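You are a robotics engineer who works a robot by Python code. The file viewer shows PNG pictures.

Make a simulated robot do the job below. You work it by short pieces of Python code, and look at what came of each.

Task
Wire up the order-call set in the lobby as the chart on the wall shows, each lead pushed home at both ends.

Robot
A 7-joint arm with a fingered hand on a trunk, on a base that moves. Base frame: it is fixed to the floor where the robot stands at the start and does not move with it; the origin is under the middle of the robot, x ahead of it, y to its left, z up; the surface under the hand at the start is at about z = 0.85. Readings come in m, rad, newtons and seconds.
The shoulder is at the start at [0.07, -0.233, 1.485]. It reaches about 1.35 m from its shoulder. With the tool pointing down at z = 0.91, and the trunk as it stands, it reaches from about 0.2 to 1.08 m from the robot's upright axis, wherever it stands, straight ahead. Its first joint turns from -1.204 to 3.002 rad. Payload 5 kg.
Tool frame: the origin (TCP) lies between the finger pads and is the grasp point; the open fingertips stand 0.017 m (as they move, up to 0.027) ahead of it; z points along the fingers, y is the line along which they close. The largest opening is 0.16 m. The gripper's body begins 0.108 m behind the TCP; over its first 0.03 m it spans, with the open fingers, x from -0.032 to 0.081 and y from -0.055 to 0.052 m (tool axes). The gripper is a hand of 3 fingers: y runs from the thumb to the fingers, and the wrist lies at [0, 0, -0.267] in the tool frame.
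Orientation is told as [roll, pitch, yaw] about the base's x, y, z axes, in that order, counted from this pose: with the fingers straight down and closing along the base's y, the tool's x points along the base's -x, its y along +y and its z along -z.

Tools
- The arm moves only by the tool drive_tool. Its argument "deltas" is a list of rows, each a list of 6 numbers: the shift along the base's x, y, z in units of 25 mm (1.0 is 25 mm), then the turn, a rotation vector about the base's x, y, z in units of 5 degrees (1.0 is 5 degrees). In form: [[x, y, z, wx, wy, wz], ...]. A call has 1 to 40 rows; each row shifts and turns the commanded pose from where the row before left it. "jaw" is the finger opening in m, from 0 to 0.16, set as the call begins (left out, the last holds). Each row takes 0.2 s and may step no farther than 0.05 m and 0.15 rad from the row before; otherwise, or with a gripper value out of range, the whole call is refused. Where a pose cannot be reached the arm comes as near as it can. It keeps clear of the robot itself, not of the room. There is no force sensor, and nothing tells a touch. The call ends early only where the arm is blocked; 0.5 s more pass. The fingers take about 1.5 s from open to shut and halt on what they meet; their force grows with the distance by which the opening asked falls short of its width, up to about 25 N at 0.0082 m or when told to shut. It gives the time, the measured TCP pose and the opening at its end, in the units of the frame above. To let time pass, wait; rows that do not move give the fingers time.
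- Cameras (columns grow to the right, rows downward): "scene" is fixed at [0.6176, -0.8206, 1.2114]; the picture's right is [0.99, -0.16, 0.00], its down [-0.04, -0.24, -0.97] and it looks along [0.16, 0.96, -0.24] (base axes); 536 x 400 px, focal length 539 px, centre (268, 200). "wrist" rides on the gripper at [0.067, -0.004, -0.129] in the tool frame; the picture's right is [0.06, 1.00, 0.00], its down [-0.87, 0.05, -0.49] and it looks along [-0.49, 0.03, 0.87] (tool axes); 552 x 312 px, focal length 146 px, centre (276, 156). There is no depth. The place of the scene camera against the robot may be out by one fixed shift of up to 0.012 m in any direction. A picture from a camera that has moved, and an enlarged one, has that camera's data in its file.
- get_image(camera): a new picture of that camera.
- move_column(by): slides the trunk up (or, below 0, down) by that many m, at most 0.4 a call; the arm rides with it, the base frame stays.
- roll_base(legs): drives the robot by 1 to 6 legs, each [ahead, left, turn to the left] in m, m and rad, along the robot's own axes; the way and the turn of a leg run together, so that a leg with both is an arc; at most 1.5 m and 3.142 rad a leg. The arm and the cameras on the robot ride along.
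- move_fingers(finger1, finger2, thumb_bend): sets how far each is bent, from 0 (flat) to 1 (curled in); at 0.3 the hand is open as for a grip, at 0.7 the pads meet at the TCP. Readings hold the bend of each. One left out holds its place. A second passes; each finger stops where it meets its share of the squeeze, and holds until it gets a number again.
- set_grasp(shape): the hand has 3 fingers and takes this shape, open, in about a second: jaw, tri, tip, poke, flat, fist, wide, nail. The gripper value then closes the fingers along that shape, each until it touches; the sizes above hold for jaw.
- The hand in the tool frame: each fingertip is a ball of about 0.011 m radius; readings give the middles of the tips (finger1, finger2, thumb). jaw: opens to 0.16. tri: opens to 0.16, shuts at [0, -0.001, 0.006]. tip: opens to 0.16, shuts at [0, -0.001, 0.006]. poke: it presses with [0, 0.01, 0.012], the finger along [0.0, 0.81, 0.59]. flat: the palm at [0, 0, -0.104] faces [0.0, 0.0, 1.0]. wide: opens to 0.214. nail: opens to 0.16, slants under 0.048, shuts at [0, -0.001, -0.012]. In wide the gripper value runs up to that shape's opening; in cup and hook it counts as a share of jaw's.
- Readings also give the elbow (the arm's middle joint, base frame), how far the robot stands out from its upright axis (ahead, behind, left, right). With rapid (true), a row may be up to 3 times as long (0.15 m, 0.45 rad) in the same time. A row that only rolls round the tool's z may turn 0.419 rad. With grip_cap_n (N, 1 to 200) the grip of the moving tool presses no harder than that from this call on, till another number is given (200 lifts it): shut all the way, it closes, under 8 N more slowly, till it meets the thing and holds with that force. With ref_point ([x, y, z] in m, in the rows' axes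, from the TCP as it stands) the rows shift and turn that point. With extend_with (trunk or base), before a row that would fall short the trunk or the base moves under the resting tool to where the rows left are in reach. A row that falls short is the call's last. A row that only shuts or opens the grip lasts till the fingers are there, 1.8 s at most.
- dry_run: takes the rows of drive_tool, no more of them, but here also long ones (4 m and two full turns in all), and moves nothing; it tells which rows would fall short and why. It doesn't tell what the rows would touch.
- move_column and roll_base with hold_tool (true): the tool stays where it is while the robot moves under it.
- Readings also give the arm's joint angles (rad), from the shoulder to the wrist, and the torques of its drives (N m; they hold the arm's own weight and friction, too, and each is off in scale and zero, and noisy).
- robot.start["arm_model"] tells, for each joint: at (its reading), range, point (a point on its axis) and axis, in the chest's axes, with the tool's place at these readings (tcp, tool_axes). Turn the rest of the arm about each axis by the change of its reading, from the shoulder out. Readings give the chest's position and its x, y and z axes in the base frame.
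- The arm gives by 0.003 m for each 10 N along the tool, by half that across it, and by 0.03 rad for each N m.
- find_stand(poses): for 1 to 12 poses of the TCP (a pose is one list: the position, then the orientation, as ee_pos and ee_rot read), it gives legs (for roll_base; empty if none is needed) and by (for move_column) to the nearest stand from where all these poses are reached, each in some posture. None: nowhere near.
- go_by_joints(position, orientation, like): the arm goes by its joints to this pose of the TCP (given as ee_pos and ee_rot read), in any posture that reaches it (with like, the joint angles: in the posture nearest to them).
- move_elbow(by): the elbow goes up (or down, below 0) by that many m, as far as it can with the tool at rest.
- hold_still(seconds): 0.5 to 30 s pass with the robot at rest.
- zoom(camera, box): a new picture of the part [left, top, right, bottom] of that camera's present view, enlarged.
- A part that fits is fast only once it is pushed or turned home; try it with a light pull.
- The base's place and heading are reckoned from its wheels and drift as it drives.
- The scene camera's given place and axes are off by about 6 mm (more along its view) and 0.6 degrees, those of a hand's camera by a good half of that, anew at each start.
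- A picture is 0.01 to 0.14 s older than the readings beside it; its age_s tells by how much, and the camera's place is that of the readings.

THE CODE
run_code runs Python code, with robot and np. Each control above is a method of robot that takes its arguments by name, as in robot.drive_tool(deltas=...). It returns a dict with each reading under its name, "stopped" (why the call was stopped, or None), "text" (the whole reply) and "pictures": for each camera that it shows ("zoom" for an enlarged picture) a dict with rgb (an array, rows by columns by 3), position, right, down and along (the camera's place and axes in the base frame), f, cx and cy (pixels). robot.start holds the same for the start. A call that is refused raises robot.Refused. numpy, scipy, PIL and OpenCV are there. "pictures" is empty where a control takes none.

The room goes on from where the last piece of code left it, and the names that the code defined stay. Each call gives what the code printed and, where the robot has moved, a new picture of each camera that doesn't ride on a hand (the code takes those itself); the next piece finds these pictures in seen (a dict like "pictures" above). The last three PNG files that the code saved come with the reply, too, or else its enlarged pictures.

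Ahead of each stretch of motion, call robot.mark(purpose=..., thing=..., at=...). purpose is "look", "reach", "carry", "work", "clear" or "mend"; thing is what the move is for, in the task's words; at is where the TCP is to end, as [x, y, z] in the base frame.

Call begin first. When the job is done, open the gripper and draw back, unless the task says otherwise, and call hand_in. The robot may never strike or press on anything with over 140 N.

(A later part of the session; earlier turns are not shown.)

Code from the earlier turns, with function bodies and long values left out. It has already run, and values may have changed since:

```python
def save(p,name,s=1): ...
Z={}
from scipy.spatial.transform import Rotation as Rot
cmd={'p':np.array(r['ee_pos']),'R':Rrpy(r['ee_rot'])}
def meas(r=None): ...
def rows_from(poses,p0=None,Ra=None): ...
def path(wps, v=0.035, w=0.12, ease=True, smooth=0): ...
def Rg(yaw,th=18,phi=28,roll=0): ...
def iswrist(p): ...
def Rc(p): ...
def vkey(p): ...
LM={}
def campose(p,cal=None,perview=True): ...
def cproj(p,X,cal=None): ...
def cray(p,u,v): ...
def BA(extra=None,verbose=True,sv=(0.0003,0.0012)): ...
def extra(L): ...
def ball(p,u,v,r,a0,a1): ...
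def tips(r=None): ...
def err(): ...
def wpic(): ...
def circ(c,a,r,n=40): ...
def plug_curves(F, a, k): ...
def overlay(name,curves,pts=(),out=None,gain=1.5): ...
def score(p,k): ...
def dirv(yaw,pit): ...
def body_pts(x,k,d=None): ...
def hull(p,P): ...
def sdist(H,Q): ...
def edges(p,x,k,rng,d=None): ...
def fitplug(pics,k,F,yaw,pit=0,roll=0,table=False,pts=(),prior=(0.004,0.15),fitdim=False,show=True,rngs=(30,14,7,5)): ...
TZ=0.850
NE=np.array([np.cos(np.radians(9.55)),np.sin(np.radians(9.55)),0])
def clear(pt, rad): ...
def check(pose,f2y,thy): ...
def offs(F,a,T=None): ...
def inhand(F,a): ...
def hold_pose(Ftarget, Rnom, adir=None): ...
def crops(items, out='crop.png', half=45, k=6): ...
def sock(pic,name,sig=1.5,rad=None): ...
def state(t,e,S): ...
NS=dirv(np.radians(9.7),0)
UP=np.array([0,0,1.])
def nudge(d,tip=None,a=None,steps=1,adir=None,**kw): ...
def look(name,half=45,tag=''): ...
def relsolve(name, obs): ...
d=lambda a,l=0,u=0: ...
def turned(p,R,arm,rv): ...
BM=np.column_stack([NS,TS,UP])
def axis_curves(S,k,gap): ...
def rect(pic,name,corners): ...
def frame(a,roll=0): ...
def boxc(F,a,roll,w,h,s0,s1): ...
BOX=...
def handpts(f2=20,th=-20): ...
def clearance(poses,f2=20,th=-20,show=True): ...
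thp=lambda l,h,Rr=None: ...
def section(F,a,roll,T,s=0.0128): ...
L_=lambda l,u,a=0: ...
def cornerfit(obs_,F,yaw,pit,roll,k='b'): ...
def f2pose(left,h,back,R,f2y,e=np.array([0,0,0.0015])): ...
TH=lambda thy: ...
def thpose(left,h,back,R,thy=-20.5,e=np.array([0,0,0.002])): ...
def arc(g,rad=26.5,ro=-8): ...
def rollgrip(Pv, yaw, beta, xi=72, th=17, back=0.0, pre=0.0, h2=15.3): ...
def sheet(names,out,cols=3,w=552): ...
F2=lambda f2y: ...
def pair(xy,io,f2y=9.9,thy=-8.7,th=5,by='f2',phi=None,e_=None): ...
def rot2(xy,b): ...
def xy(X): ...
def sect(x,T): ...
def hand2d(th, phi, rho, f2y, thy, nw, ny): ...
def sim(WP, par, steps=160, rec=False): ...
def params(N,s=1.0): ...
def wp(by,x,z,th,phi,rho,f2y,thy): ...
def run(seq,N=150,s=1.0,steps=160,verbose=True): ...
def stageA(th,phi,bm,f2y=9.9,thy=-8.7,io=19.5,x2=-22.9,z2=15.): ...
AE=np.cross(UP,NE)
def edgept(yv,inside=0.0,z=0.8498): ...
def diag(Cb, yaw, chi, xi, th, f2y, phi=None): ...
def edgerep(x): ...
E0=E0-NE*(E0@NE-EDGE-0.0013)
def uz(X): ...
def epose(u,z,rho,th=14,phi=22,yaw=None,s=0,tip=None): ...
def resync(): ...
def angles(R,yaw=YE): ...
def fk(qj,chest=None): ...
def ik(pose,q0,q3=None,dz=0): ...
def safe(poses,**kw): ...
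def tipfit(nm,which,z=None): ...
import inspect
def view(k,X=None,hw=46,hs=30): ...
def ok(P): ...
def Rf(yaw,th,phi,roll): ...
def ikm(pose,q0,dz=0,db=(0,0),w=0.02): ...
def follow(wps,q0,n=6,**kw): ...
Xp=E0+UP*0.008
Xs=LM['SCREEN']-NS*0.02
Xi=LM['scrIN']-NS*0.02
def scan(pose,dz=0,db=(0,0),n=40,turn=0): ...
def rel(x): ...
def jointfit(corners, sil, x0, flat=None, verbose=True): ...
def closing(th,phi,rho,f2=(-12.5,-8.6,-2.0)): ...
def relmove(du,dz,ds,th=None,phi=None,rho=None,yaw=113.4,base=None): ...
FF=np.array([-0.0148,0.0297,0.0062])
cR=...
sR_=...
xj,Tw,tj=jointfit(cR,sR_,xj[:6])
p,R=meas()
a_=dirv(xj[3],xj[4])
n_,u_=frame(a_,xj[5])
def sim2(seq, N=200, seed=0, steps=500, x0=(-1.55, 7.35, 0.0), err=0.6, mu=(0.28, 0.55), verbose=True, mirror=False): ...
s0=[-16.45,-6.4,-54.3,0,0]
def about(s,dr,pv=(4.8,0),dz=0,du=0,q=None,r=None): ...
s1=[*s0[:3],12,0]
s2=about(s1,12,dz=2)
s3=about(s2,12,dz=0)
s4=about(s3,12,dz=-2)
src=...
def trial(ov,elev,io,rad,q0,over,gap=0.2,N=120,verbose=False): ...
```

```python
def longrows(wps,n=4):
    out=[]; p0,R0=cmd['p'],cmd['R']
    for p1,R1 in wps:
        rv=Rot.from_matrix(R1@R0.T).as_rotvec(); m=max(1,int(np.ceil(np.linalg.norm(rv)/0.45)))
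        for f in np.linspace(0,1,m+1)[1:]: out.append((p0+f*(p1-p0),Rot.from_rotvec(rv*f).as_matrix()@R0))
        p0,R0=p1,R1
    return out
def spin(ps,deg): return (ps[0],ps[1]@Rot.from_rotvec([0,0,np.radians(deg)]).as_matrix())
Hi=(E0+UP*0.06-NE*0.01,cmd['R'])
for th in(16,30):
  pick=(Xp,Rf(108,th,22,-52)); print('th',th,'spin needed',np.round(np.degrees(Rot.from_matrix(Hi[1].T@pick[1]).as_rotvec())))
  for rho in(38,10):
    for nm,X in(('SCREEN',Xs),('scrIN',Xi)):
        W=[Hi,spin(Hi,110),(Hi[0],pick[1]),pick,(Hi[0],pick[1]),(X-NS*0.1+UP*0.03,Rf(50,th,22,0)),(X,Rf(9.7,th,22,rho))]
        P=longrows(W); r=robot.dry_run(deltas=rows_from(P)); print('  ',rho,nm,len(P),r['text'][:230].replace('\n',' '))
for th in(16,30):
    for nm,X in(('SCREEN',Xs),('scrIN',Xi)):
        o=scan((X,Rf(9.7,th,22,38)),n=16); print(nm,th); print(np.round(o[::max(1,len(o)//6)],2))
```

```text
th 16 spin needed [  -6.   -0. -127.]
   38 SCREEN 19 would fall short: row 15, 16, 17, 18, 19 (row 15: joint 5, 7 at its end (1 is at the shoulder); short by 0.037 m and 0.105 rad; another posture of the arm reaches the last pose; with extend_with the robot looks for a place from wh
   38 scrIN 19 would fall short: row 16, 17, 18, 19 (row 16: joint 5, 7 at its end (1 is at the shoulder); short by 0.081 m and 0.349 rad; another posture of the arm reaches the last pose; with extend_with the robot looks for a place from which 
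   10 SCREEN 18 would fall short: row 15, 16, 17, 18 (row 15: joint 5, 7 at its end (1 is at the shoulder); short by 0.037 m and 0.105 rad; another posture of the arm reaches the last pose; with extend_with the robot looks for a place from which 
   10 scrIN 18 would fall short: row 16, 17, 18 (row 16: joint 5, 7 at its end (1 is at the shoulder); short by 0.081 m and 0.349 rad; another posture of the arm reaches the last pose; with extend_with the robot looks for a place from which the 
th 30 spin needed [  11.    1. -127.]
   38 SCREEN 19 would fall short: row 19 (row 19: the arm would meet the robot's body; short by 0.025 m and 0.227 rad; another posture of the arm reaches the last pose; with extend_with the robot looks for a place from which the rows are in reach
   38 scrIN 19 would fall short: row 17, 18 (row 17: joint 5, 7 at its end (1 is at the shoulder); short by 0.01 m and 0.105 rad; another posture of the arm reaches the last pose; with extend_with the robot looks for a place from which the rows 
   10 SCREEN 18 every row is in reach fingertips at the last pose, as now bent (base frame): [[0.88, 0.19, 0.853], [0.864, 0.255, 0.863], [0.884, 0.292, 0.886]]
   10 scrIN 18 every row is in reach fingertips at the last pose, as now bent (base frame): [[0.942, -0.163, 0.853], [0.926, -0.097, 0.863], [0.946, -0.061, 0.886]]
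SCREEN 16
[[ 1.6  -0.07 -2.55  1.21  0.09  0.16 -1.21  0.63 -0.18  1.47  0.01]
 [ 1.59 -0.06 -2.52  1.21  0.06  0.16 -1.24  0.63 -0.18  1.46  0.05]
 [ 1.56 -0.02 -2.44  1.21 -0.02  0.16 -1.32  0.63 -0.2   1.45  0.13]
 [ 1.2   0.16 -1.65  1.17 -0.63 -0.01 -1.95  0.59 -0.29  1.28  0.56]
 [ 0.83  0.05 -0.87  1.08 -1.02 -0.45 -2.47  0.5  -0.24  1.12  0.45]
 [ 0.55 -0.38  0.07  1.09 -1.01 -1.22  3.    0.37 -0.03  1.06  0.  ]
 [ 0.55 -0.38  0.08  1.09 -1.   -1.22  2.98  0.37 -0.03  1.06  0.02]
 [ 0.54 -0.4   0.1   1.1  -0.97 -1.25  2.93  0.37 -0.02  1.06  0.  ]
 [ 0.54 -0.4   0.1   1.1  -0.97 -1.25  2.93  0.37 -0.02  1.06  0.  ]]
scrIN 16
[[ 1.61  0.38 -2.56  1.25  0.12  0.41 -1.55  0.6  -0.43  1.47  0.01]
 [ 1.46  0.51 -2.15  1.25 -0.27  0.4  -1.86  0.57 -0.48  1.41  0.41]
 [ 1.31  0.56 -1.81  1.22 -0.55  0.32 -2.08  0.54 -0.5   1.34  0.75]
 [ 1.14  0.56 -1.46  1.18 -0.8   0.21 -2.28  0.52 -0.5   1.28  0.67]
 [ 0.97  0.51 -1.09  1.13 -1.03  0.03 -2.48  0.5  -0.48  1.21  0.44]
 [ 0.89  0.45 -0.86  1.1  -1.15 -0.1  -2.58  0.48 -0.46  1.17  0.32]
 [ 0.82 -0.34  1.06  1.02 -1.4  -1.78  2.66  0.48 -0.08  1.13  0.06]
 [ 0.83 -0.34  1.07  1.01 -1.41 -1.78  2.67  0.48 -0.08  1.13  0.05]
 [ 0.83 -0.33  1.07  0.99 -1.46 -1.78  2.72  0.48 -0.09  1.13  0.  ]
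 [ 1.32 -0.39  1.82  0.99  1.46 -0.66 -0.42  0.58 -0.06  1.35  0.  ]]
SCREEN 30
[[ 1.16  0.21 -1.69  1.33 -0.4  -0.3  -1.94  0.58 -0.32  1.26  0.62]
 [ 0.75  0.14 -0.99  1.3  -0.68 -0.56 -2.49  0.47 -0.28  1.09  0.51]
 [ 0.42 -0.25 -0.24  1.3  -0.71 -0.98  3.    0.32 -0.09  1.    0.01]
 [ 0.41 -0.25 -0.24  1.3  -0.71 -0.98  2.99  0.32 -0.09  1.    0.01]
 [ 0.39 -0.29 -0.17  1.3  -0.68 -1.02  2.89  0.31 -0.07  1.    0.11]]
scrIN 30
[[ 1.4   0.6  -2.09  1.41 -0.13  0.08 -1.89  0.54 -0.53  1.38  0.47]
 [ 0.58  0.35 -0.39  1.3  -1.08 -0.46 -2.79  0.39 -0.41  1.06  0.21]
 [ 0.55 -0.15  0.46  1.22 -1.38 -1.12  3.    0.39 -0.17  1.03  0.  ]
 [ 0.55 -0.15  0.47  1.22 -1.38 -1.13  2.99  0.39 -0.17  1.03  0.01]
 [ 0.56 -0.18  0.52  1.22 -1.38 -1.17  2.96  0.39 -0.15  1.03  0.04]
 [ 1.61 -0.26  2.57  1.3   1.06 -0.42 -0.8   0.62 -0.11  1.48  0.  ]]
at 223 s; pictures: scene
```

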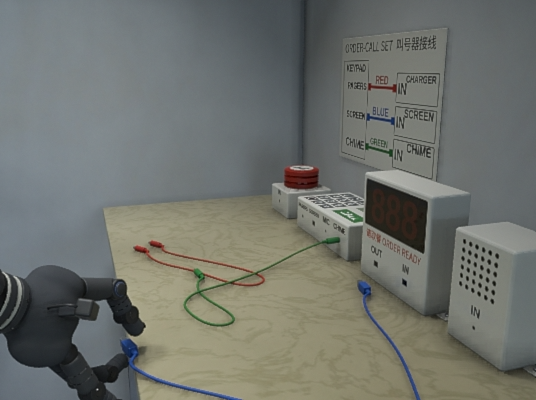

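```python
def fchain(x,y):
    # tip, last joint, middle joint, base of a finger whose tip stands at y (mm)
    lam=np.radians(46-0.68*(y-20)); dip=np.array([x,y+27.5*np.sin(lam),6-27.5*np.cos(lam)]); pip=np.array([x,min(50+(y-11)*0.5,84),-53-max(0,y-40)*0.12])
    return [np.array([x,y,6.]),dip,pip,np.array([x,34,-100.])],lam
def hand3(f1,f2,th):
    P=[]
    def seg(nm,a,b,ra,rb):
        for f in np.linspace(0,1,6): P.append((nm,np.array(a)*(1-f)+np.array(b)*f,ra*(1-f)+rb*f))
    t=[(0,th,5),(0,th-13,-19),(0,-53+(th+12)*0.5,-53),(0,-37,-100)]; seg('th1',t[0],t[1],11.6,14.5);seg('th2',t[1],t[2],14.5,18);seg('th3',t[2],t[3],18,17)
    for sx in(-6,6): P.append(('thN',np.array([sx,th-7,18.8]),0.6))
    for nm,x_,y_ in(('f1',15,f1),('f2',-15,f2)):
        t,lam=fchain(x_,y_); seg(nm+'a',t[0],t[1],10.5,13);seg(nm+'b',t[1],t[2],13,15);seg(nm+'c',t[2],t[3],15,15); g=np.radians(46)-lam
        for sx in(-6,6): P.append((nm+'N',t[0]+np.array([sx,14.4*np.sin(g),14.4*np.cos(g)]),0.6))
    for x_ in(-35,35):
        for y_ in(-56,56):
            for z_ in(-106,-135,-167): P.append(('palm',np.array([x_,y_,z_]),0))
    for y_ in(-15,15):
        for z_ in(-116,-160): P.append(('box',np.array([-51,y_,z_]),0)); P.append(('cam',np.array([82,y_,z_]),0))
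    seg('wrist',(0,0,-170),(0,0,-267),35,48)
    return [p[0] for p in P],np.array([p[1] for p in P],float)/1000,np.array([p[2] for p in P])/1000
def edgeclear(ps,f1,f2,th,slab=0.027):
    nm,P,rad=hand3(f1,f2,th); Q=ps[0]+P@ps[1].T; u=(Q-E0)@NE; z=Q[:,2]-0.8498
    d=np.hypot(np.maximum(-u,0),np.maximum(np.maximum(z,-slab-z),0))-rad; o={}
    for n_,d_ in zip(nm,d): o[n_]=min(o.get(n_,9),d_)
    return {k:round(v*1000,1) for k,v in o.items() if v<0.03}
def devclear(ps,f1,f2,th):
    nm,P,rad=hand3(f1,f2,th); Qw=ps[0]+P@ps[1].T; Q=Qw@BM; best={}
    for k,(lo,hi) in BOX.items():
        dd=np.linalg.norm(np.maximum(np.maximum(np.array(lo)-Q,Q-np.array(hi)),0),axis=1)-rad; j=dd.argmin()
        if dd[j]<0.04: best[k]=(round(float(dd[j]*1000),1),nm[j])
    dd=Qw[:,2]-TZ-rad; j=dd.argmin(); best['top']=(round(float(dd[j]*1000),1),nm[j]); return best
def ptip(y,x=-0.015): return np.array([x,y/1000,0.006])
for low,phi,ths in(('f2',22,(30,38,45)),('f1',-22,(22,30))):
  for th in ths:
    R=Rg(113,th,phi,-52); tp=ptip(23,-0.015 if low=='f2' else 0.015); ps=(E0+NE*-0.012+UP*-0.0083-R@tp,R); fy=(91,23) if low=='f2' else (23,91)
    print(low,th,edgeclear(ps,*fy,-15)); r=robot.dry_run(deltas=rows_from(longrows([ps]))); print('    ',r['text'][:90].replace('\n',' '))
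    for nm in('SCREEN','scrIN'):
        R2=Rg(9.7,th,phi,40); pc=(tp+np.array([0,-0.012,0.005]))/2; pi=(LM[nm]-NS*(0.012+0.004)-R2@pc,R2)
        print('     ',nm,devclear(pi,*fy,-12),robot.dry_run(deltas=rows_from(longrows([ps,(ps[0]+UP*0.06,R),pi])))['text'][:100].replace('\n',' '))
```

```text
f2 30 {'th1': np.float64(12.9), 'thN': np.float64(22.4), 'f1a': np.float64(22.1), 'f1b': np.float64(21.8), 'f2a': np.float64(1.5), 'f2b': np.float64(16.3), 'f2N': np.float64(-0.6)}
     every row is in reach fingertips at the last pose, as now bent (base frame): [[0.537, -0.2
      SCREEN {'keypad': (2.6, 'thN'), 'top': (6.8, 'thN')} every row is in reach fingertips at the last pose, as now bent (base frame): [[0.827, 0.339, 0.909],
      scrIN {'screen': (0.9, 'thN'), 'chime': (26.6, 'th2'), 'top': (6.7, 'thN')} every row is in reach fingertips at the last pose, as now bent (base frame): [[0.889, -0.014, 0.908]
f2 38 {'th1': np.float64(12.9), 'thN': np.float64(23.0), 'f1a': np.float64(21.7), 'f1b': np.float64(18.7), 'f1c': np.float64(21.2), 'f2a': np.float64(1.5), 'f2b': np.float64(14.0), 'f2N': np.float64(-0.1)}
     every row is in reach fingertips at the last pose, as now bent (base frame): [[0.54, -0.20
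      SCREEN {'keypad': (1.6, 'thN'), 'top': (7.3, 'thN')} every row is in reach fingertips at the last pose, as now bent (base frame): [[0.831, 0.344, 0.903],
      scrIN {'screen': (-0.0, 'thN'), 'chime': (33.6, 'th2'), 'top': (7.2, 'thN')} every row is in reach fingertips at the last pose, as now bent (base frame): [[0.892, -0.009, 0.903]
f2 45 {'th1': np.float64(12.9), 'thN': np.float64(23.5), 'f1a': np.float64(22.9), 'f1b': np.float64(14.9), 'f1c': np.float64(13.1), 'f2a': np.float64(1.5), 'f2b': np.float64(12.0), 'f2c': np.float64(28.9), 'f2N': np.float64(0.8), 'palm': np.float64(20.7)}
     every row is in reach fingertips at the last pose, as now bent (base frame): [[0.542, -0.2
      SCREEN {'keypad': (1.0, 'thN'), 'top': (7.9, 'thN')} every row is in reach fingertips at the last pose, as now bent (base frame): [[0.834, 0.347, 0.9], [
      scrIN {'screen': (-0.6, 'thN'), 'top': (7.8, 'thN')} every row is in reach fingertips at the last pose, as now bent (base frame): [[0.896, -0.006, 0.9], 
f1 22 {'th1': np.float64(12.8), 'thN': np.float64(17.4), 'f1a': np.float64(1.5), 'f1b': np.float64(25.5), 'f1N': np.float64(1.4)}
     every row is in reach fingertips at the last pose, as now bent (base frame): [[0.478, -0.1
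      SCREEN {'keypad': (4.7, 'f1a'), 'top': (8.1, 'thN')} every row is in reach fingertips at the last pose, as now bent (base frame): [[0.897, 0.337, 0.942],
      scrIN {'screen': (-15.0, 'f2b'), 'chime': (17.3, 'box'), 'top': (8.0, 'thN')} every row is in reach fingertips at the last pose, as now bent (base frame): [[0.958, -0.016, 0.942]
f1 30 {'th1': np.float64(12.7), 'thN': np.float64(17.2), 'f1a': np.float64(1.5), 'f1b': np.float64(24.6), 'f1N': np.float64(2.0)}
     every row is in reach fingertips at the last pose, as now bent (base frame): [[0.476, -0.1
      SCREEN {'keypad': (3.9, 'f1N'), 'top': (8.0, 'thN')} every row is in reach fingertips at the last pose, as now bent (base frame): [[0.896, 0.335, 0.945],
      scrIN {'screen': (-14.6, 'f2b'), 'chime': (30.5, 'box'), 'top': (7.9, 'thN')} every row is in reach fingertips at the last pose, as now bent (base frame): [[0.957, -0.018, 0.945]
at 223 s; pictures: scene
```

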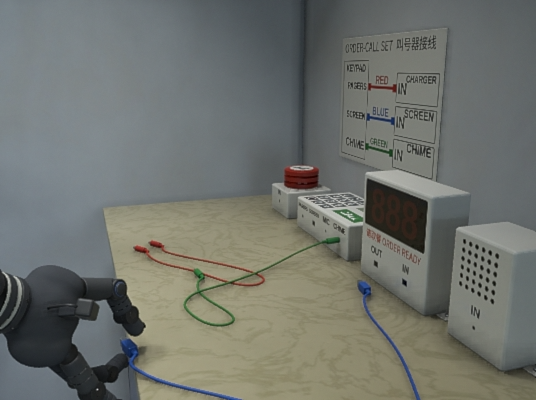

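```python
for over in(3,4.5):
  for elev in(42,47,52,57): print(over,elev,[ (io,trial(5.3,elev,io,(10.5,11.6),30,over,gap=0.5,N=100)) for io in(48,51,54,57,60)])
```

```text
3 42 [(48, '0.97(48.0)'), (51, '0.94(51.0)'), (54, '0.57(72.0)'), (57, '0.38(92.0)'), (60, '0.26(89.0)')]
3 47 [(48, '0.96(48.0)'), (51, '1.00(52.0)'), (54, '0.90(56.0)'), (57, '0.69(93.0)'), (60, '0.39(93.0)')]
3 52 [(48, '0.81(48.0)'), (51, '1.00(52.0)'), (54, '0.99(55.0)'), (57, '0.94(93.0)'), (60, '0.65(96.0)')]
3 57 [(48, '0.54(48.0)'), (51, '0.96(52.0)'), (54, '1.00(55.0)'), (57, '1.00(79.0)'), (60, '0.94(98.0)')]
4.5 42 [(48, '0.96(47.0)'), (51, '0.98(51.0)'), (54, '0.72(70.0)'), (57, '0.53(84.0)'), (60, '0.41(74.0)')]
4.5 47 [(48, '0.89(47.0)'), (51, '1.00(51.0)'), (54, '0.96(55.0)'), (57, '0.79(90.0)'), (60, '0.63(80.0)')]
4.5 52 [(48, '0.66(47.0)'), (51, '0.98(51.0)'), (54, '1.00(55.0)'), (57, '0.91(90.0)'), (60, '0.78(88.0)')]
4.5 57 [(48, '0.32(48.0)'), (51, '0.95(51.0)'), (54, '1.00(55.0)'), (57, '1.00(74.0)'), (60, '0.90(94.0)')]
at 223 s; pictures: none, as the robot has not moved
```

```python
A=relmove(0.3,4.0,0.3,yaw=117)
robot.mark(purpose='mend',thing='blue lead, first plug',at=[float(v) for v in A[0]])
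safe(path([A],v=0.0009,w=0.018))
view('S',E0+UP*0.008-AE*0.002,56,36)
```

```text
err mm [-2.2 -1.  -1. ] deg [ 0.22 -0.68  0.03]
f2 [-15.4  -4.   -4.2] th [ 7.8 34.8  7.9] [ 27.7853  36.5532 -50.0641] [ 1.01  1.12 -2.14  2.2   0.43 -0.42 -2.5 ]
at 225 s; pictures: scene, wS.png, sS.png
```

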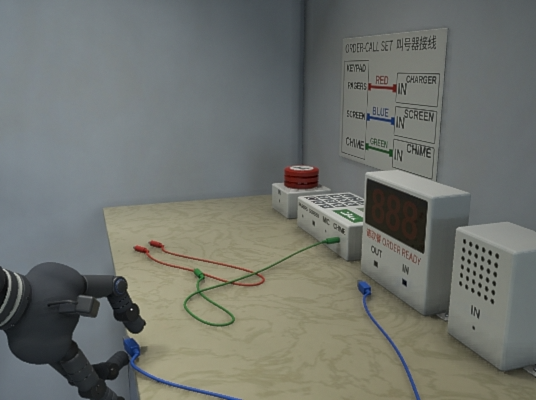

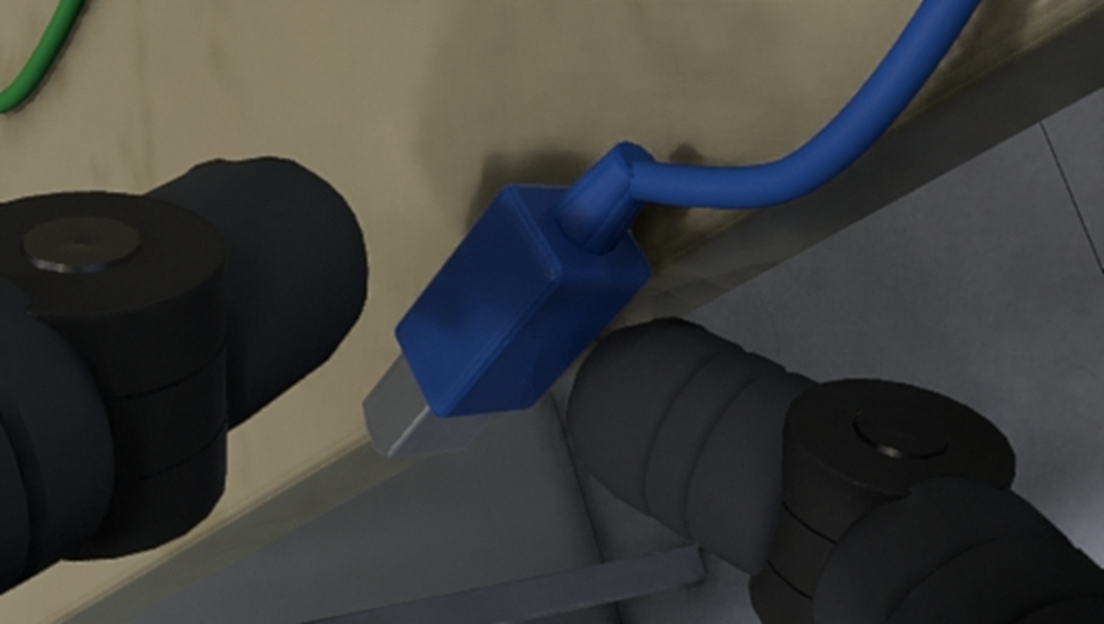

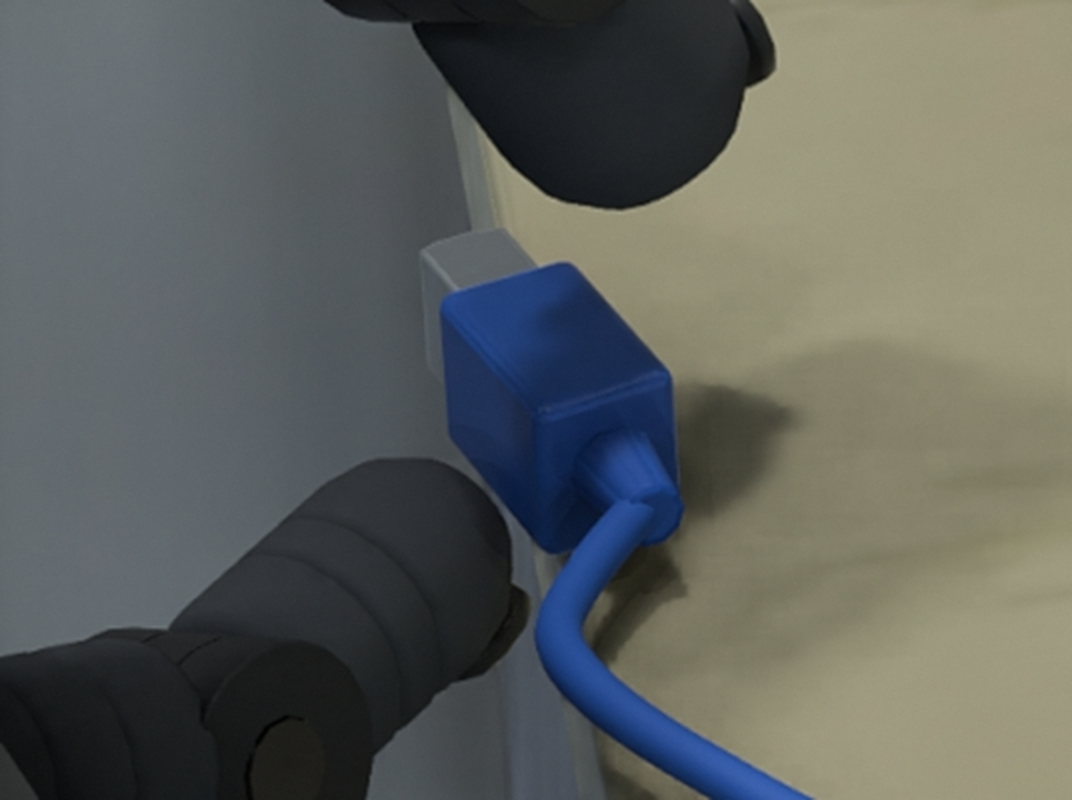

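```python
cS=[('wS',0,-1,1,396,332),('wS',0,1,1,439,416),('wS',0,1,-1,530,406),('wS',0.0255,-1,1,507,186),('wS',0.0255,1,1,555,273),('wS',0.0255,1,-1,653,271),
 ('sS',0,1,1,442,301),('sS',0,-1,1,568,263),('sS',0,1,-1,450,436),('sS',0.0255,1,1,540,414),('sS',0.0255,-1,1,669,373),('sS',0.0255,1,-1,548,553)]
sS_=[('sS',2,u,v) for u,v in[(512,166),(555,198),(618,209),(673,192),(717,158),(741,107)]]+[('sS',1,u,v) for u,v in[(397,458),(442,462),(482,487),(506,526),(512,571)]]+[('wS',2,u,v) for u,v in[(273,156),(321,178),(353,216),(368,266),(361,311)]]+[('wS',1,u,v) for u,v in[(667,318),(617,330),(580,367),(567,417),(583,467)]]
xj,Tw,tj=jointfit(cS,sS_,xj[:6],flat=(0.0128,-1))
print('tips from cmd',uz(cmd['p']+cmd['R']@FF))
def plugpt(x,s,l,up):
    a=dirv(x[3],0); n,_=frame(a); C=x[:3].copy(); C[2]=0.8498+0.00735; return C-a*s/1000+n*l/1000+UP*up/1000
F2t=plugpt(xj,12.3,6.35+6.5,-7.35-8.25); print('final f2',uz(F2t))
e=np.array([-0.002,0.0005,0.0])
FF=np.array([-0.0148,0.0235,0.0062]); yw=np.degrees(xj[3])
Rn=Rg(yw,45,22,-51.5); A2=(F2t+(-2.5*NE-3*UP)/1000-Rn@FF-e,Rn)
A1=relmove(-4,-5,0,th=22,phi=24,rho=-53,yaw=116)
P=path([A1,A2],v=0.003,w=0.06); print(len(P),ok(P))
for q in P[::3]+[P[-1]]: print(uz(q[0]+e+q[1]@np.array([-0.0148,0.0305,0.0062])),uz(q[0]+e+q[1]@np.array([0,-0.0205,0.005])),{k:float(v) for k,v in edgeclear((q[0]+e,q[1]),91,30.5,-20.5).items() if v<16})
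print(edgeclear((F2t-Rn@FF,Rn),91,23.5,-15))
```

```text
plug [-2.6  7.1 14.5] [114.6  -1.2   0.1] hand shift [-1.3  0.7  1. ] tips [[-13.8, 29.6, 7.6], [1.2, -14.5, 6.7]] rms 0.77
f2 uz [-14.9  -3.5  -3.3] left/up/behind [ 16.6 -10.9  13.7]
th uz [ 7.9 35.3  8.8] left/up/behind [-8.6 28.1  8.8]
chi 19 gap 0.3 | xi 84 gap 9.2 | iota 57.2 | th_eff 16.6
  s 0 [[-8.7, -0.3], [3.6, -0.3], [3.5, 14.4]] (BL,BR,TR)
  s 0.0128 [[-5.3, -0.0], [6.9, -0.0], [6.9, 14.7]] (BL,BR,TR)
  s 0.0255 [[-2.0, 0.3], [10.2, 0.3], [10.2, 14.9]] (BL,BR,TR)
tips from cmd [-13.4  -2.8  -3.6]
final f2 [-11.8  -8.2  -0.7]
11 OK
[-16.1  -4.2  -3.2] [ 9.  39.9 12.4] {'f1a': 13.4, 'f2a': 5.9, 'f2N': 2.8}
[-19.1  -9.7  -2.9] [ 6.7 34.7 10.8] {'f2a': 8.9, 'f2N': 6.5}
[-17.7 -13.7  -2.9] [ 8.9 30.7  9.1] {'f2a': 7.4, 'f2N': 6.1}
[-16.4 -17.1  -3.1] [10.9 27.2  7.5] {'th1': 15.6, 'f1c': 14.4, 'f2a': 6.2, 'f2N': 6.1}
[-16.3 -17.5  -3.2] [11.2 26.8  7.3] {'th1': 15.2, 'f1b': 15.9, 'f1c': 13.1, 'f2a': 6.0, 'f2N': 6.1}
{'th1': np.float64(13.3), 'thN': np.float64(23.7), 'f1a': np.float64(21.6), 'f1b': np.float64(12.4), 'f1c': np.float64(10.6), 'f2a': np.float64(1.5), 'f2b': np.float64(11.5), 'f2c': np.float64(27.2), 'f2N': np.float64(1.2), 'palm': np.float64(17.4)}
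at 225 s; pictures: scene
```

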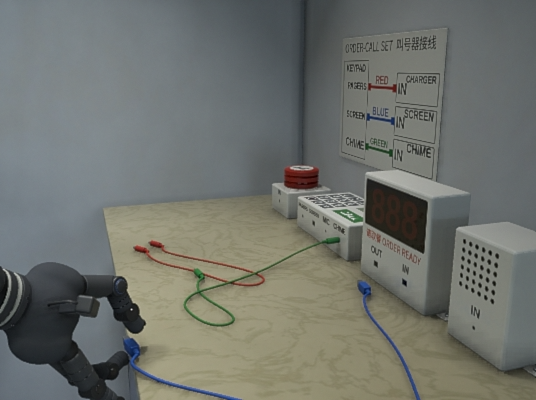

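```python
def tri2(obs):
    A=np.zeros((3,3)); b=np.zeros(3)
    for nm,u,v in obs:
        o,D=cray(Z[nm],u,v); D=D/np.linalg.norm(D); M=np.eye(3)-np.outer(D,D); A+=M; b+=M@o
    X=np.linalg.solve(A,b); return X,[np.round(cproj(Z[nm],X)-[u,v]).tolist() for nm,u,v in obs]
X,r_=tri2([('wJ',655,573),('wK',647,478),('wL',652,510),('wN',587,450),('wO',620,467),('wP',648,480),('wQ',745,577),('wR',730,580),('wS',698,563)]); print(uz(X),r_)
pw=wpic(); save(pw,'w.png',2)
print('f1 final',uz(F2t-Rn@FF+Rn@np.array([0.015,0.091,0.006])))
```

```text
[  37.  -795.4  710.2] [[-2.0, 1.0], [-2.0, -0.0], [-2.0, 1.0], [2.0, -2.0], [3.0, 1.0], [2.0, 0.0], [-0.0, -2.0], [-2.0, -2.0], [2.0, 2.0]]
f1 final [ -4.8 -71.7 -37.7]
at 225 s; pictures: w.png
```

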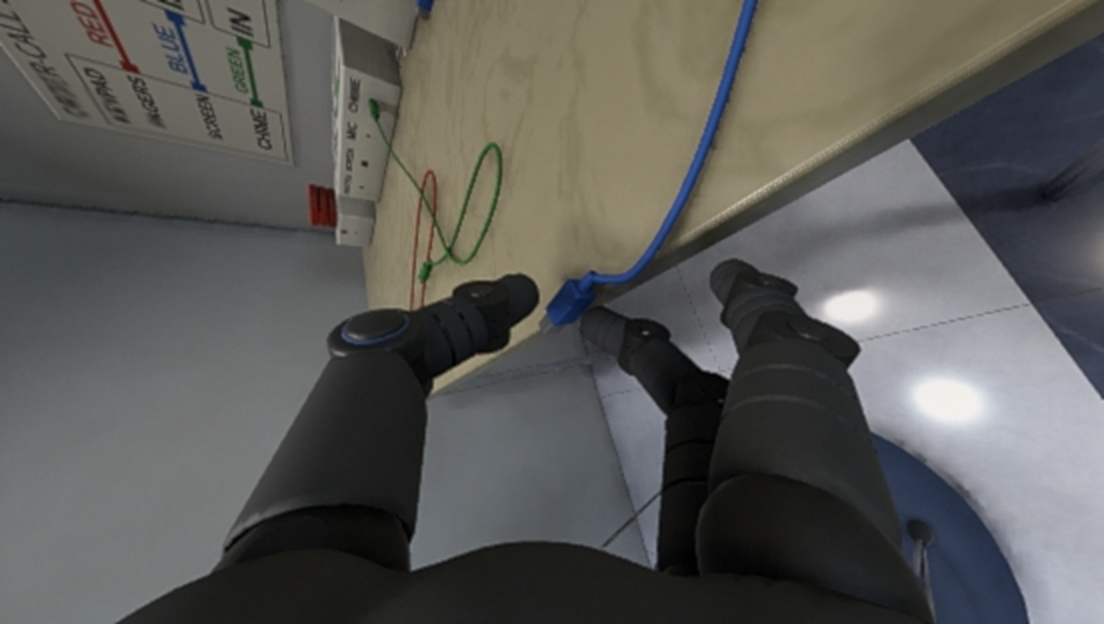

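```python
last=robot.move_fingers(thumb_bend=0.64)
robot.mark(purpose='reach',thing='blue lead, first plug',at=[float(v) for v in A2[0]])
if safe(P):
    last=robot.move_fingers(finger2=0.645); print(err()*1000,last['fingertips'],last['joint torques'])
    view('T',E0+UP*0.008,56,36)
```

```text
err mm [-2.8 -1.9 -1.3] deg [ 0.27 -0.52 -0.84]
[-2.7718 -1.8089 -1.0049] [[0.0151, 0.09, 0.0056], [-0.0151, 0.0228, 0.0061], [0.0, -0.0236, 0.0043]] [30.62, 13.71, 11.2, 8.2, 2.59, 0.68, 0.03]
f2 [-15.2 -12.4  -2.6] th [ 8.9 20.2  3.1] [ 55.4191  37.466  -40.1169] [ 1.13  1.1  -2.15  1.94  0.16  0.28 -2.22]
at 229 s; pictures: scene, wT.png, sT.png
```

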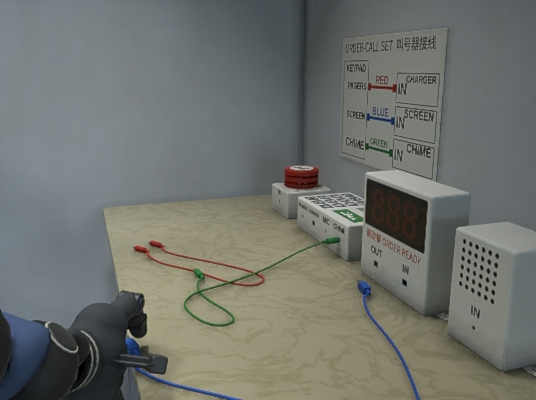

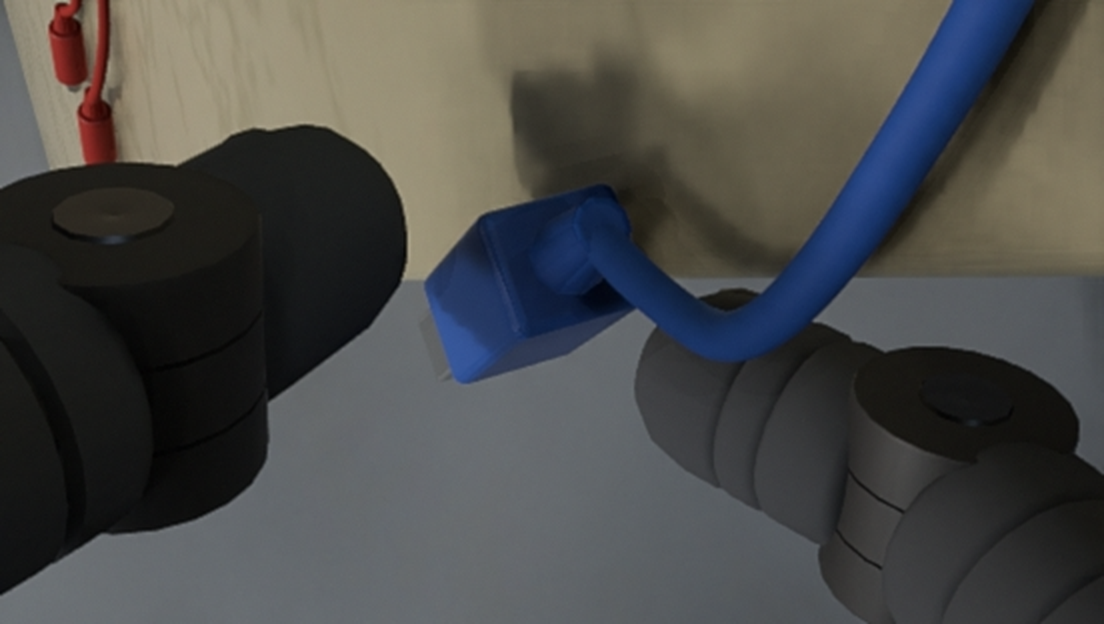

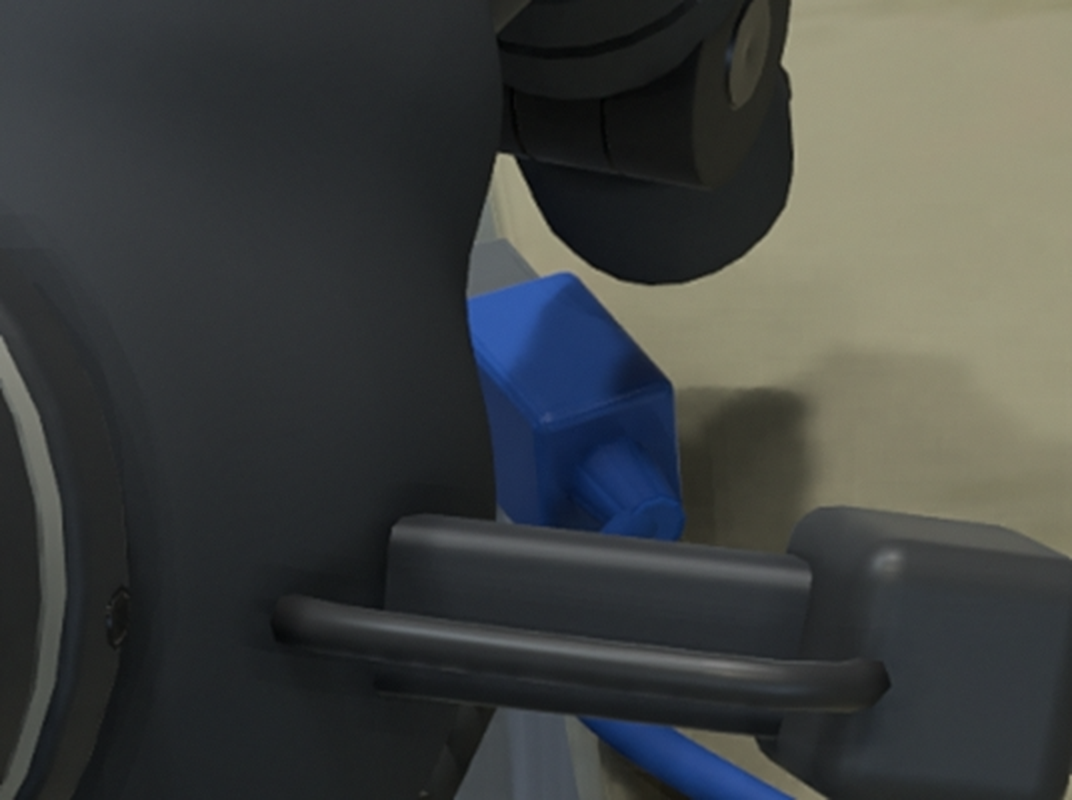

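```python
cT=[('wT',0,-1,1,425,286),('wT',0,1,1,461,382),('wT',0,1,-1,566,353),('wT',0.0255,-1,1,483,217),('wT',0.0255,1,1,522,332),('wT',0.0255,-1,-1,607,185),
 ('sT',0,-1,1,568,273),('sT',0.0255,1,1,541,423),('sT',0.0255,-1,1,671,382)]
sT_=[('sT',2,u,v) for u,v in[(545,215),(590,264),(655,285),(715,272),(765,232),(792,170)]]+[('wT',2,u,v) for u,v in[(312,124),(360,146),(392,184),(407,234),(400,280)]]+[('wT',1,u,v) for u,v in[(735,289),(652,335),(635,385),(650,437),(690,475)]]
xj,Tw,tj=jointfit(cT,sT_,xj[:6],flat=(0.0128,-1))
```

```text
plug [-2.9  7.2 15.1] [115.4  -0.2  -0. ] hand shift [-0.7 -0.8  1.2] tips [[-14.1, 22.6, 6.7], [1.1, -24.1, 5.9]] rms 0.71
f2 uz [-14.9 -10.7  -2.9] left/up/behind [ 16.4 -17.9  13.9]
th uz [11.5 29.8  5.8] left/up/behind [-11.4  22.5  12.9]
chi 46 gap 4.1 | xi 72 gap 4.4 | iota 55.5 | th_eff 43.9
  s 0 [[-9.0, -0.2], [3.2, -0.2], [3.2, 14.5]] (BL,BR,TR)
  s 0.0128 [[-5.5, -0.1], [6.7, -0.1], [6.7, 14.6]] (BL,BR,TR)
  s 0.0255 [[-2.1, -0.1], [10.2, -0.1], [10.1, 14.6]] (BL,BR,TR)
at 229 s; pictures: none, as the robot has not moved
```

```python
FF=np.array([-0.0148,0.0228,0.0062])
A=relmove(2.5,1.6,2.2,th=45.5,phi=22,rho=-52.2,yaw=115.2)
print(edgeclear((Tw[0]+(NE*2.5+UP*1.6+AE*2.2)/1000-A[1]@FF,A[1]),91,22.8,-15))
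robot.mark(purpose='reach',thing='blue lead, first plug',at=[float(v) for v in A[0]])
safe(path([A],v=0.0009,w=0.02))
last=robot.move_fingers(thumb_bend=0.675); print(err()*1000,last['fingertips'],last['joint torques'])
view('U',E0+UP*0.008,44,36)
```

```text
{'th1': np.float64(12.1), 'thN': np.float64(22.8), 'f1a': np.float64(23.2), 'f1b': np.float64(12.4), 'f1c': np.float64(9.6), 'f2a': np.float64(2.1), 'f2b': np.float64(11.6), 'f2c': np.float64(26.8), 'f2N': np.float64(1.8), 'palm': np.float64(15.4)}
err mm [-2.1 -1.8 -1.1] deg [ 0.29 -0.24 -0.83]
[-2.0939 -1.8918 -1.1563] [[0.0151, 0.09, 0.0056], [-0.0151, 0.0228, 0.0061], [-0.0009, -0.0178, 0.005]] [30.85, 14.58, 11.59, 8.83, 2.61, 0.73, 0.13]
f2 [-11.9 -10.3  -0.3] th [11.7 22.   5.2] [ 56.412   38.09   -39.9305] [ 1.13  1.1  -2.15  1.93  0.16  0.3  -2.22]
at 232 s; pictures: scene, wU.png, sU.png
```

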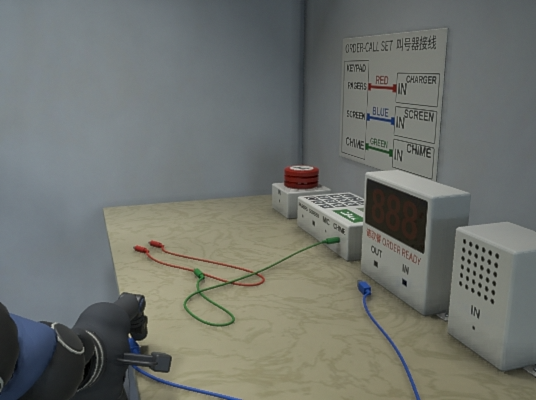

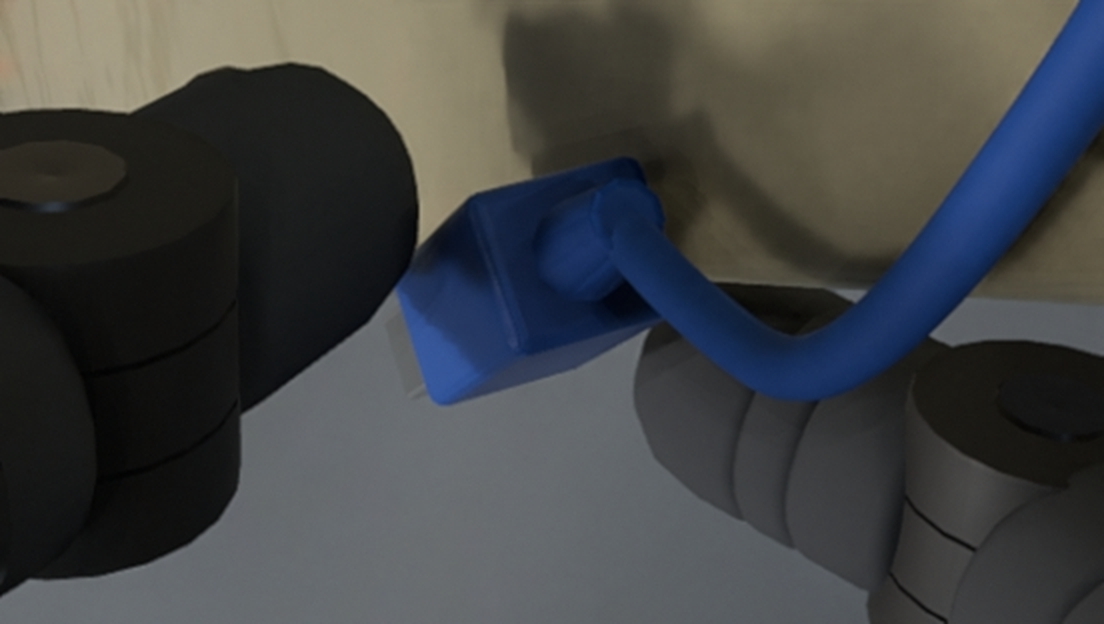

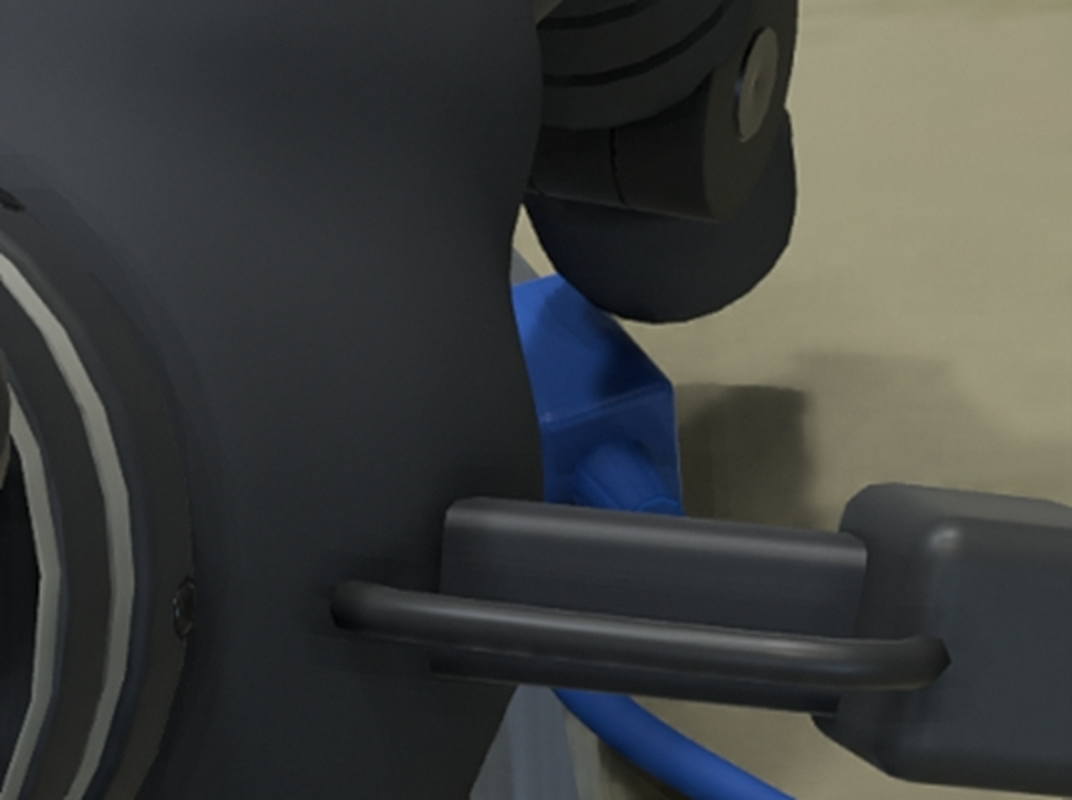

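```python
cU=[('wU',0,-1,1,397,285),('wU',0,1,1,440,405),('wU',0,1,-1,575,369),('wU',0.0255,-1,1,471,198),('wU',0.0255,1,1,520,349),('wU',0.0255,-1,-1,634,158),
 ('sU',0.0255,-1,1,671,382),('sU',0.0255,1,1,541,423)]
sU_=[('sU',2,u,v) for u,v in[(545,250),(592,302),(660,323),(718,310),(768,270),(795,208)]]+[('wU',2,u,v) for u,v in[(300,64),(360,92),(400,140),(418,204),(410,265)]]+[('wU',1,u,v) for u,v in[(650,338),(634,398),(650,452),(700,500)]]
xj,Tw,tj=jointfit(cU,sU_,xj[:6],flat=(0.0128,-1))
```

```text
plug [-3.5  7.3 15.4] [116.5   0.3  -0.1] hand shift [-0.3 -0.6  1.7] tips [[-14.9, 23.7, 5.9], [-0.0, -17.1, 5.4]] rms 0.60
f2 uz [-12.7  -9.3  -1.4] left/up/behind [ 13.8 -16.4  13.4]
th uz [11.6 26.1  5.7] left/up/behind [-11.6  18.8  13.6]
chi 51 gap 1.2 | xi 65 gap 1.0 | iota 54.3 | th_eff 43.7
  s 0 [[-9.5, -0.1], [2.6, -0.0], [2.6, 14.7]] (BL,BR,TR)
  s 0.0128 [[-5.8, -0.1], [6.3, -0.1], [6.3, 14.6]] (BL,BR,TR)
  s 0.0255 [[-2.1, -0.2], [10.1, -0.2], [10.0, 14.5]] (BL,BR,TR)
at 232 s; pictures: none, as the robot has not moved
```

```python
A=relmove(0.2,1.4,0.0,yaw=115.2)
robot.mark(purpose='reach',thing='blue lead, first plug',at=[float(v) for v in A[0]])
safe(path([A],v=0.0007,w=0.02))
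last=robot.move_fingers(thumb_bend=0.703); print(err()*1000,last['fingertips'],last['joint torques'])
view('V',E0+UP*0.008,44,36)
```

```text
err mm [-2.6  0.1 -0.4] deg [ 0.29 -0.24 -0.83]
[-2.4911 -0.525   1.8437] [[0.0151, 0.09, 0.0056], [-0.0151, 0.0228, 0.0061], [-0.0005, -0.0116, 0.0039]] [26.99, 15.53, 8.15, 6.71, 1.68, -0.25, 0.08]
f2 [-11.8  -5.9   1. ] th [11.7 26.4  6.7] [ 56.9018  38.647  -39.6156] [ 1.14  1.1  -2.15  1.93  0.16  0.31 -2.22]
at 234 s; pictures: scene, wV.png, sV.png
```

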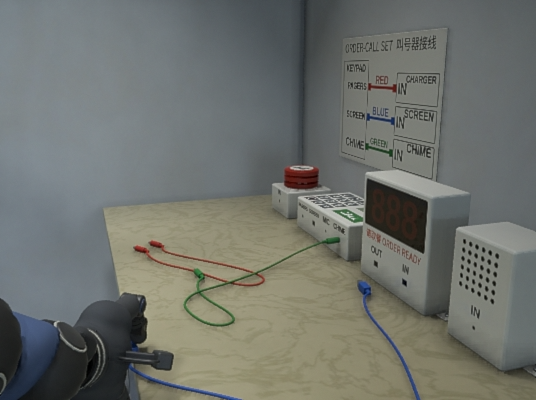

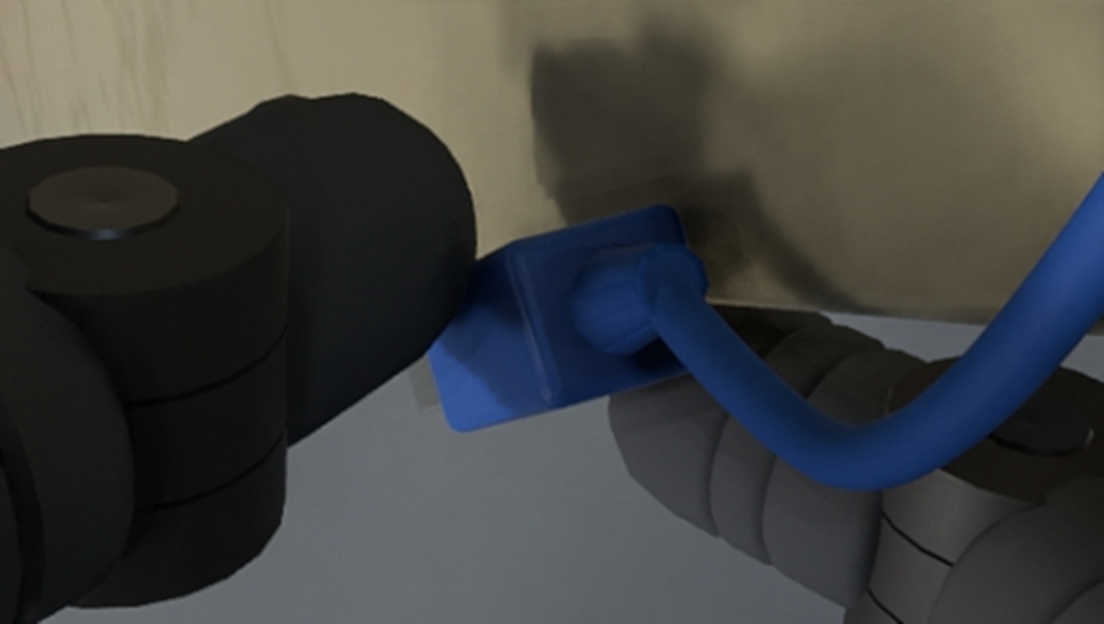

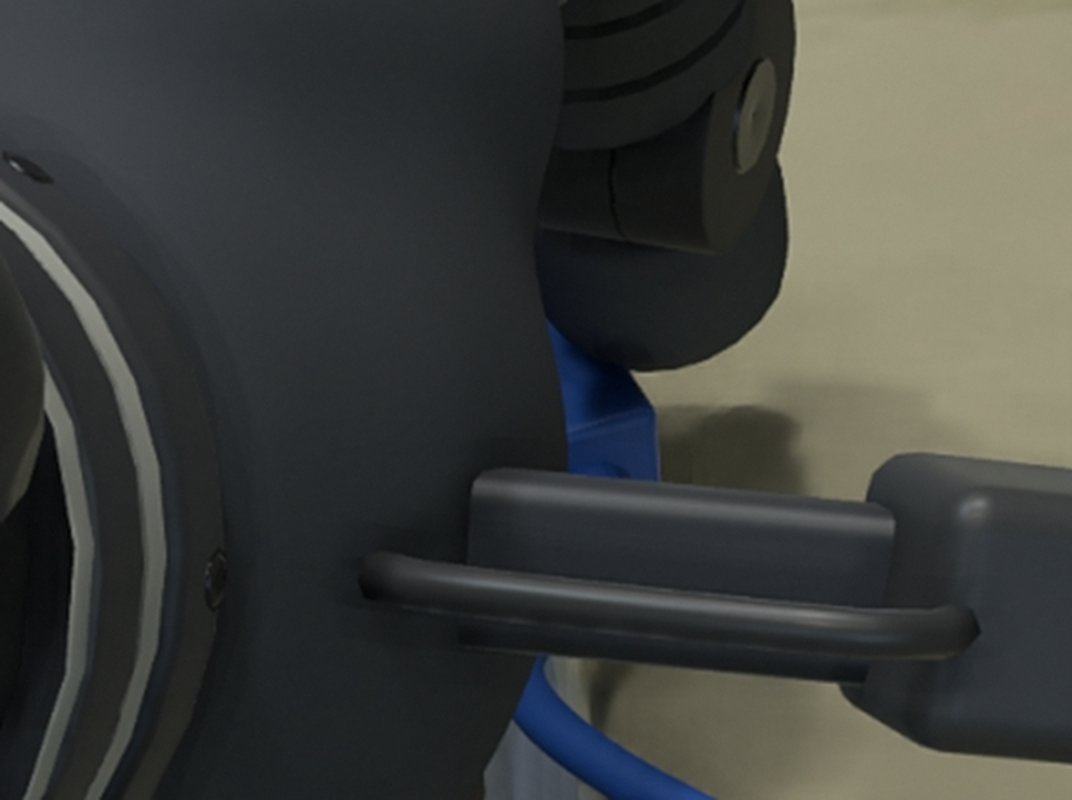

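```python
cV=[('wV',0,1,1,456,431),('wV',0.0255,-1,1,511,244),('wV',0.0255,1,1,551,402),('wV',0.0255,-1,-1,673,206),('wV',0,-1,1,420,315),
 ('sV',0.0255,-1,1,652,403)]
sV_=[('sV',2,u,v) for u,v in[(545,305),(585,351),(652,371),(712,358),(762,317),(788,255)]]+[('wV',2,u,v) for u,v in[(357,94),(417,122),(457,170),(476,234),(467,295)]]+[('wV',1,u,v) for u,v in[(609,410),(628,470),(675,515)]]
xj,Tw,tj=jointfit(cV,sV_,xj[:6],flat=(0.0128,-1))
```

```text
plug [-4.3  7.3 12.1] [113.4  -0.1   1. ] hand shift [ 1.6 -0.7  2.2] tips [[-14.9, 26.0, 5.8], [0.3, -8.1, 3.4]] rms 0.90
f2 uz [-11.5  -6.4  -1.3] left/up/behind [  9.9 -13.8  11.3]
th uz [10.4 23.7  1.9] left/up/behind [-11.5  16.6  13.5]
chi 61 gap -3.1 | xi 61 gap -1.0 | iota 54.8 | th_eff 46.9
  s 0 [[-10.6, 0.0], [1.7, -0.2], [2.0, 14.5]] (BL,BR,TR)
  s 0.0128 [[-7.5, 0.1], [4.8, -0.2], [5.1, 14.5]] (BL,BR,TR)
  s 0.0255 [[-4.5, 0.1], [7.9, -0.1], [8.1, 14.6]] (BL,BR,TR)
at 234 s; pictures: none, as the robot has not moved
```

```python
A1=relmove(-0.5,3.5,0,yaw=115.2); A=relmove(-4,11,0,yaw=115.2)
print({k:float(v) for k,v in edgeclear((A[0]+err()*0+np.array([-0.002,-0.001,0]),A[1]),91,23,-12).items() if v<20})
robot.mark(purpose='carry',thing='blue lead, first plug',at=[float(v) for v in A[0]])
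safe(path([A1,A],v=0.002,w=0.02)); print(last['fingertips'],last['joint torques'])
view('W',E0+UP*0.016-NE*0.004,44,36)
```

```text
{'f1a': 13.9, 'f1b': 10.5, 'f1c': 12.8, 'f2a': 5.8, 'f2b': 14.9, 'f2N': 5.2}
err mm [-1.8 -1.2  0.6] deg [ 0.54 -0.42 -0.52]
[[0.0151, 0.09, 0.0056], [-0.0152, 0.0219, 0.0066], [-0.0002, -0.015, 0.0043]] [30.67, 14.4, 11.54, 9.87, 2.7, 0.81, -0.01]
f2 [-15.3   3.9   0.4] th [ 8.2 36.2  5.9] [ 56.7717  38.2854 -39.9945] [ 1.14  1.12 -2.14  1.96  0.14  0.3  -2.22]
at 236 s; pictures: scene, wW.png, sW.png
```

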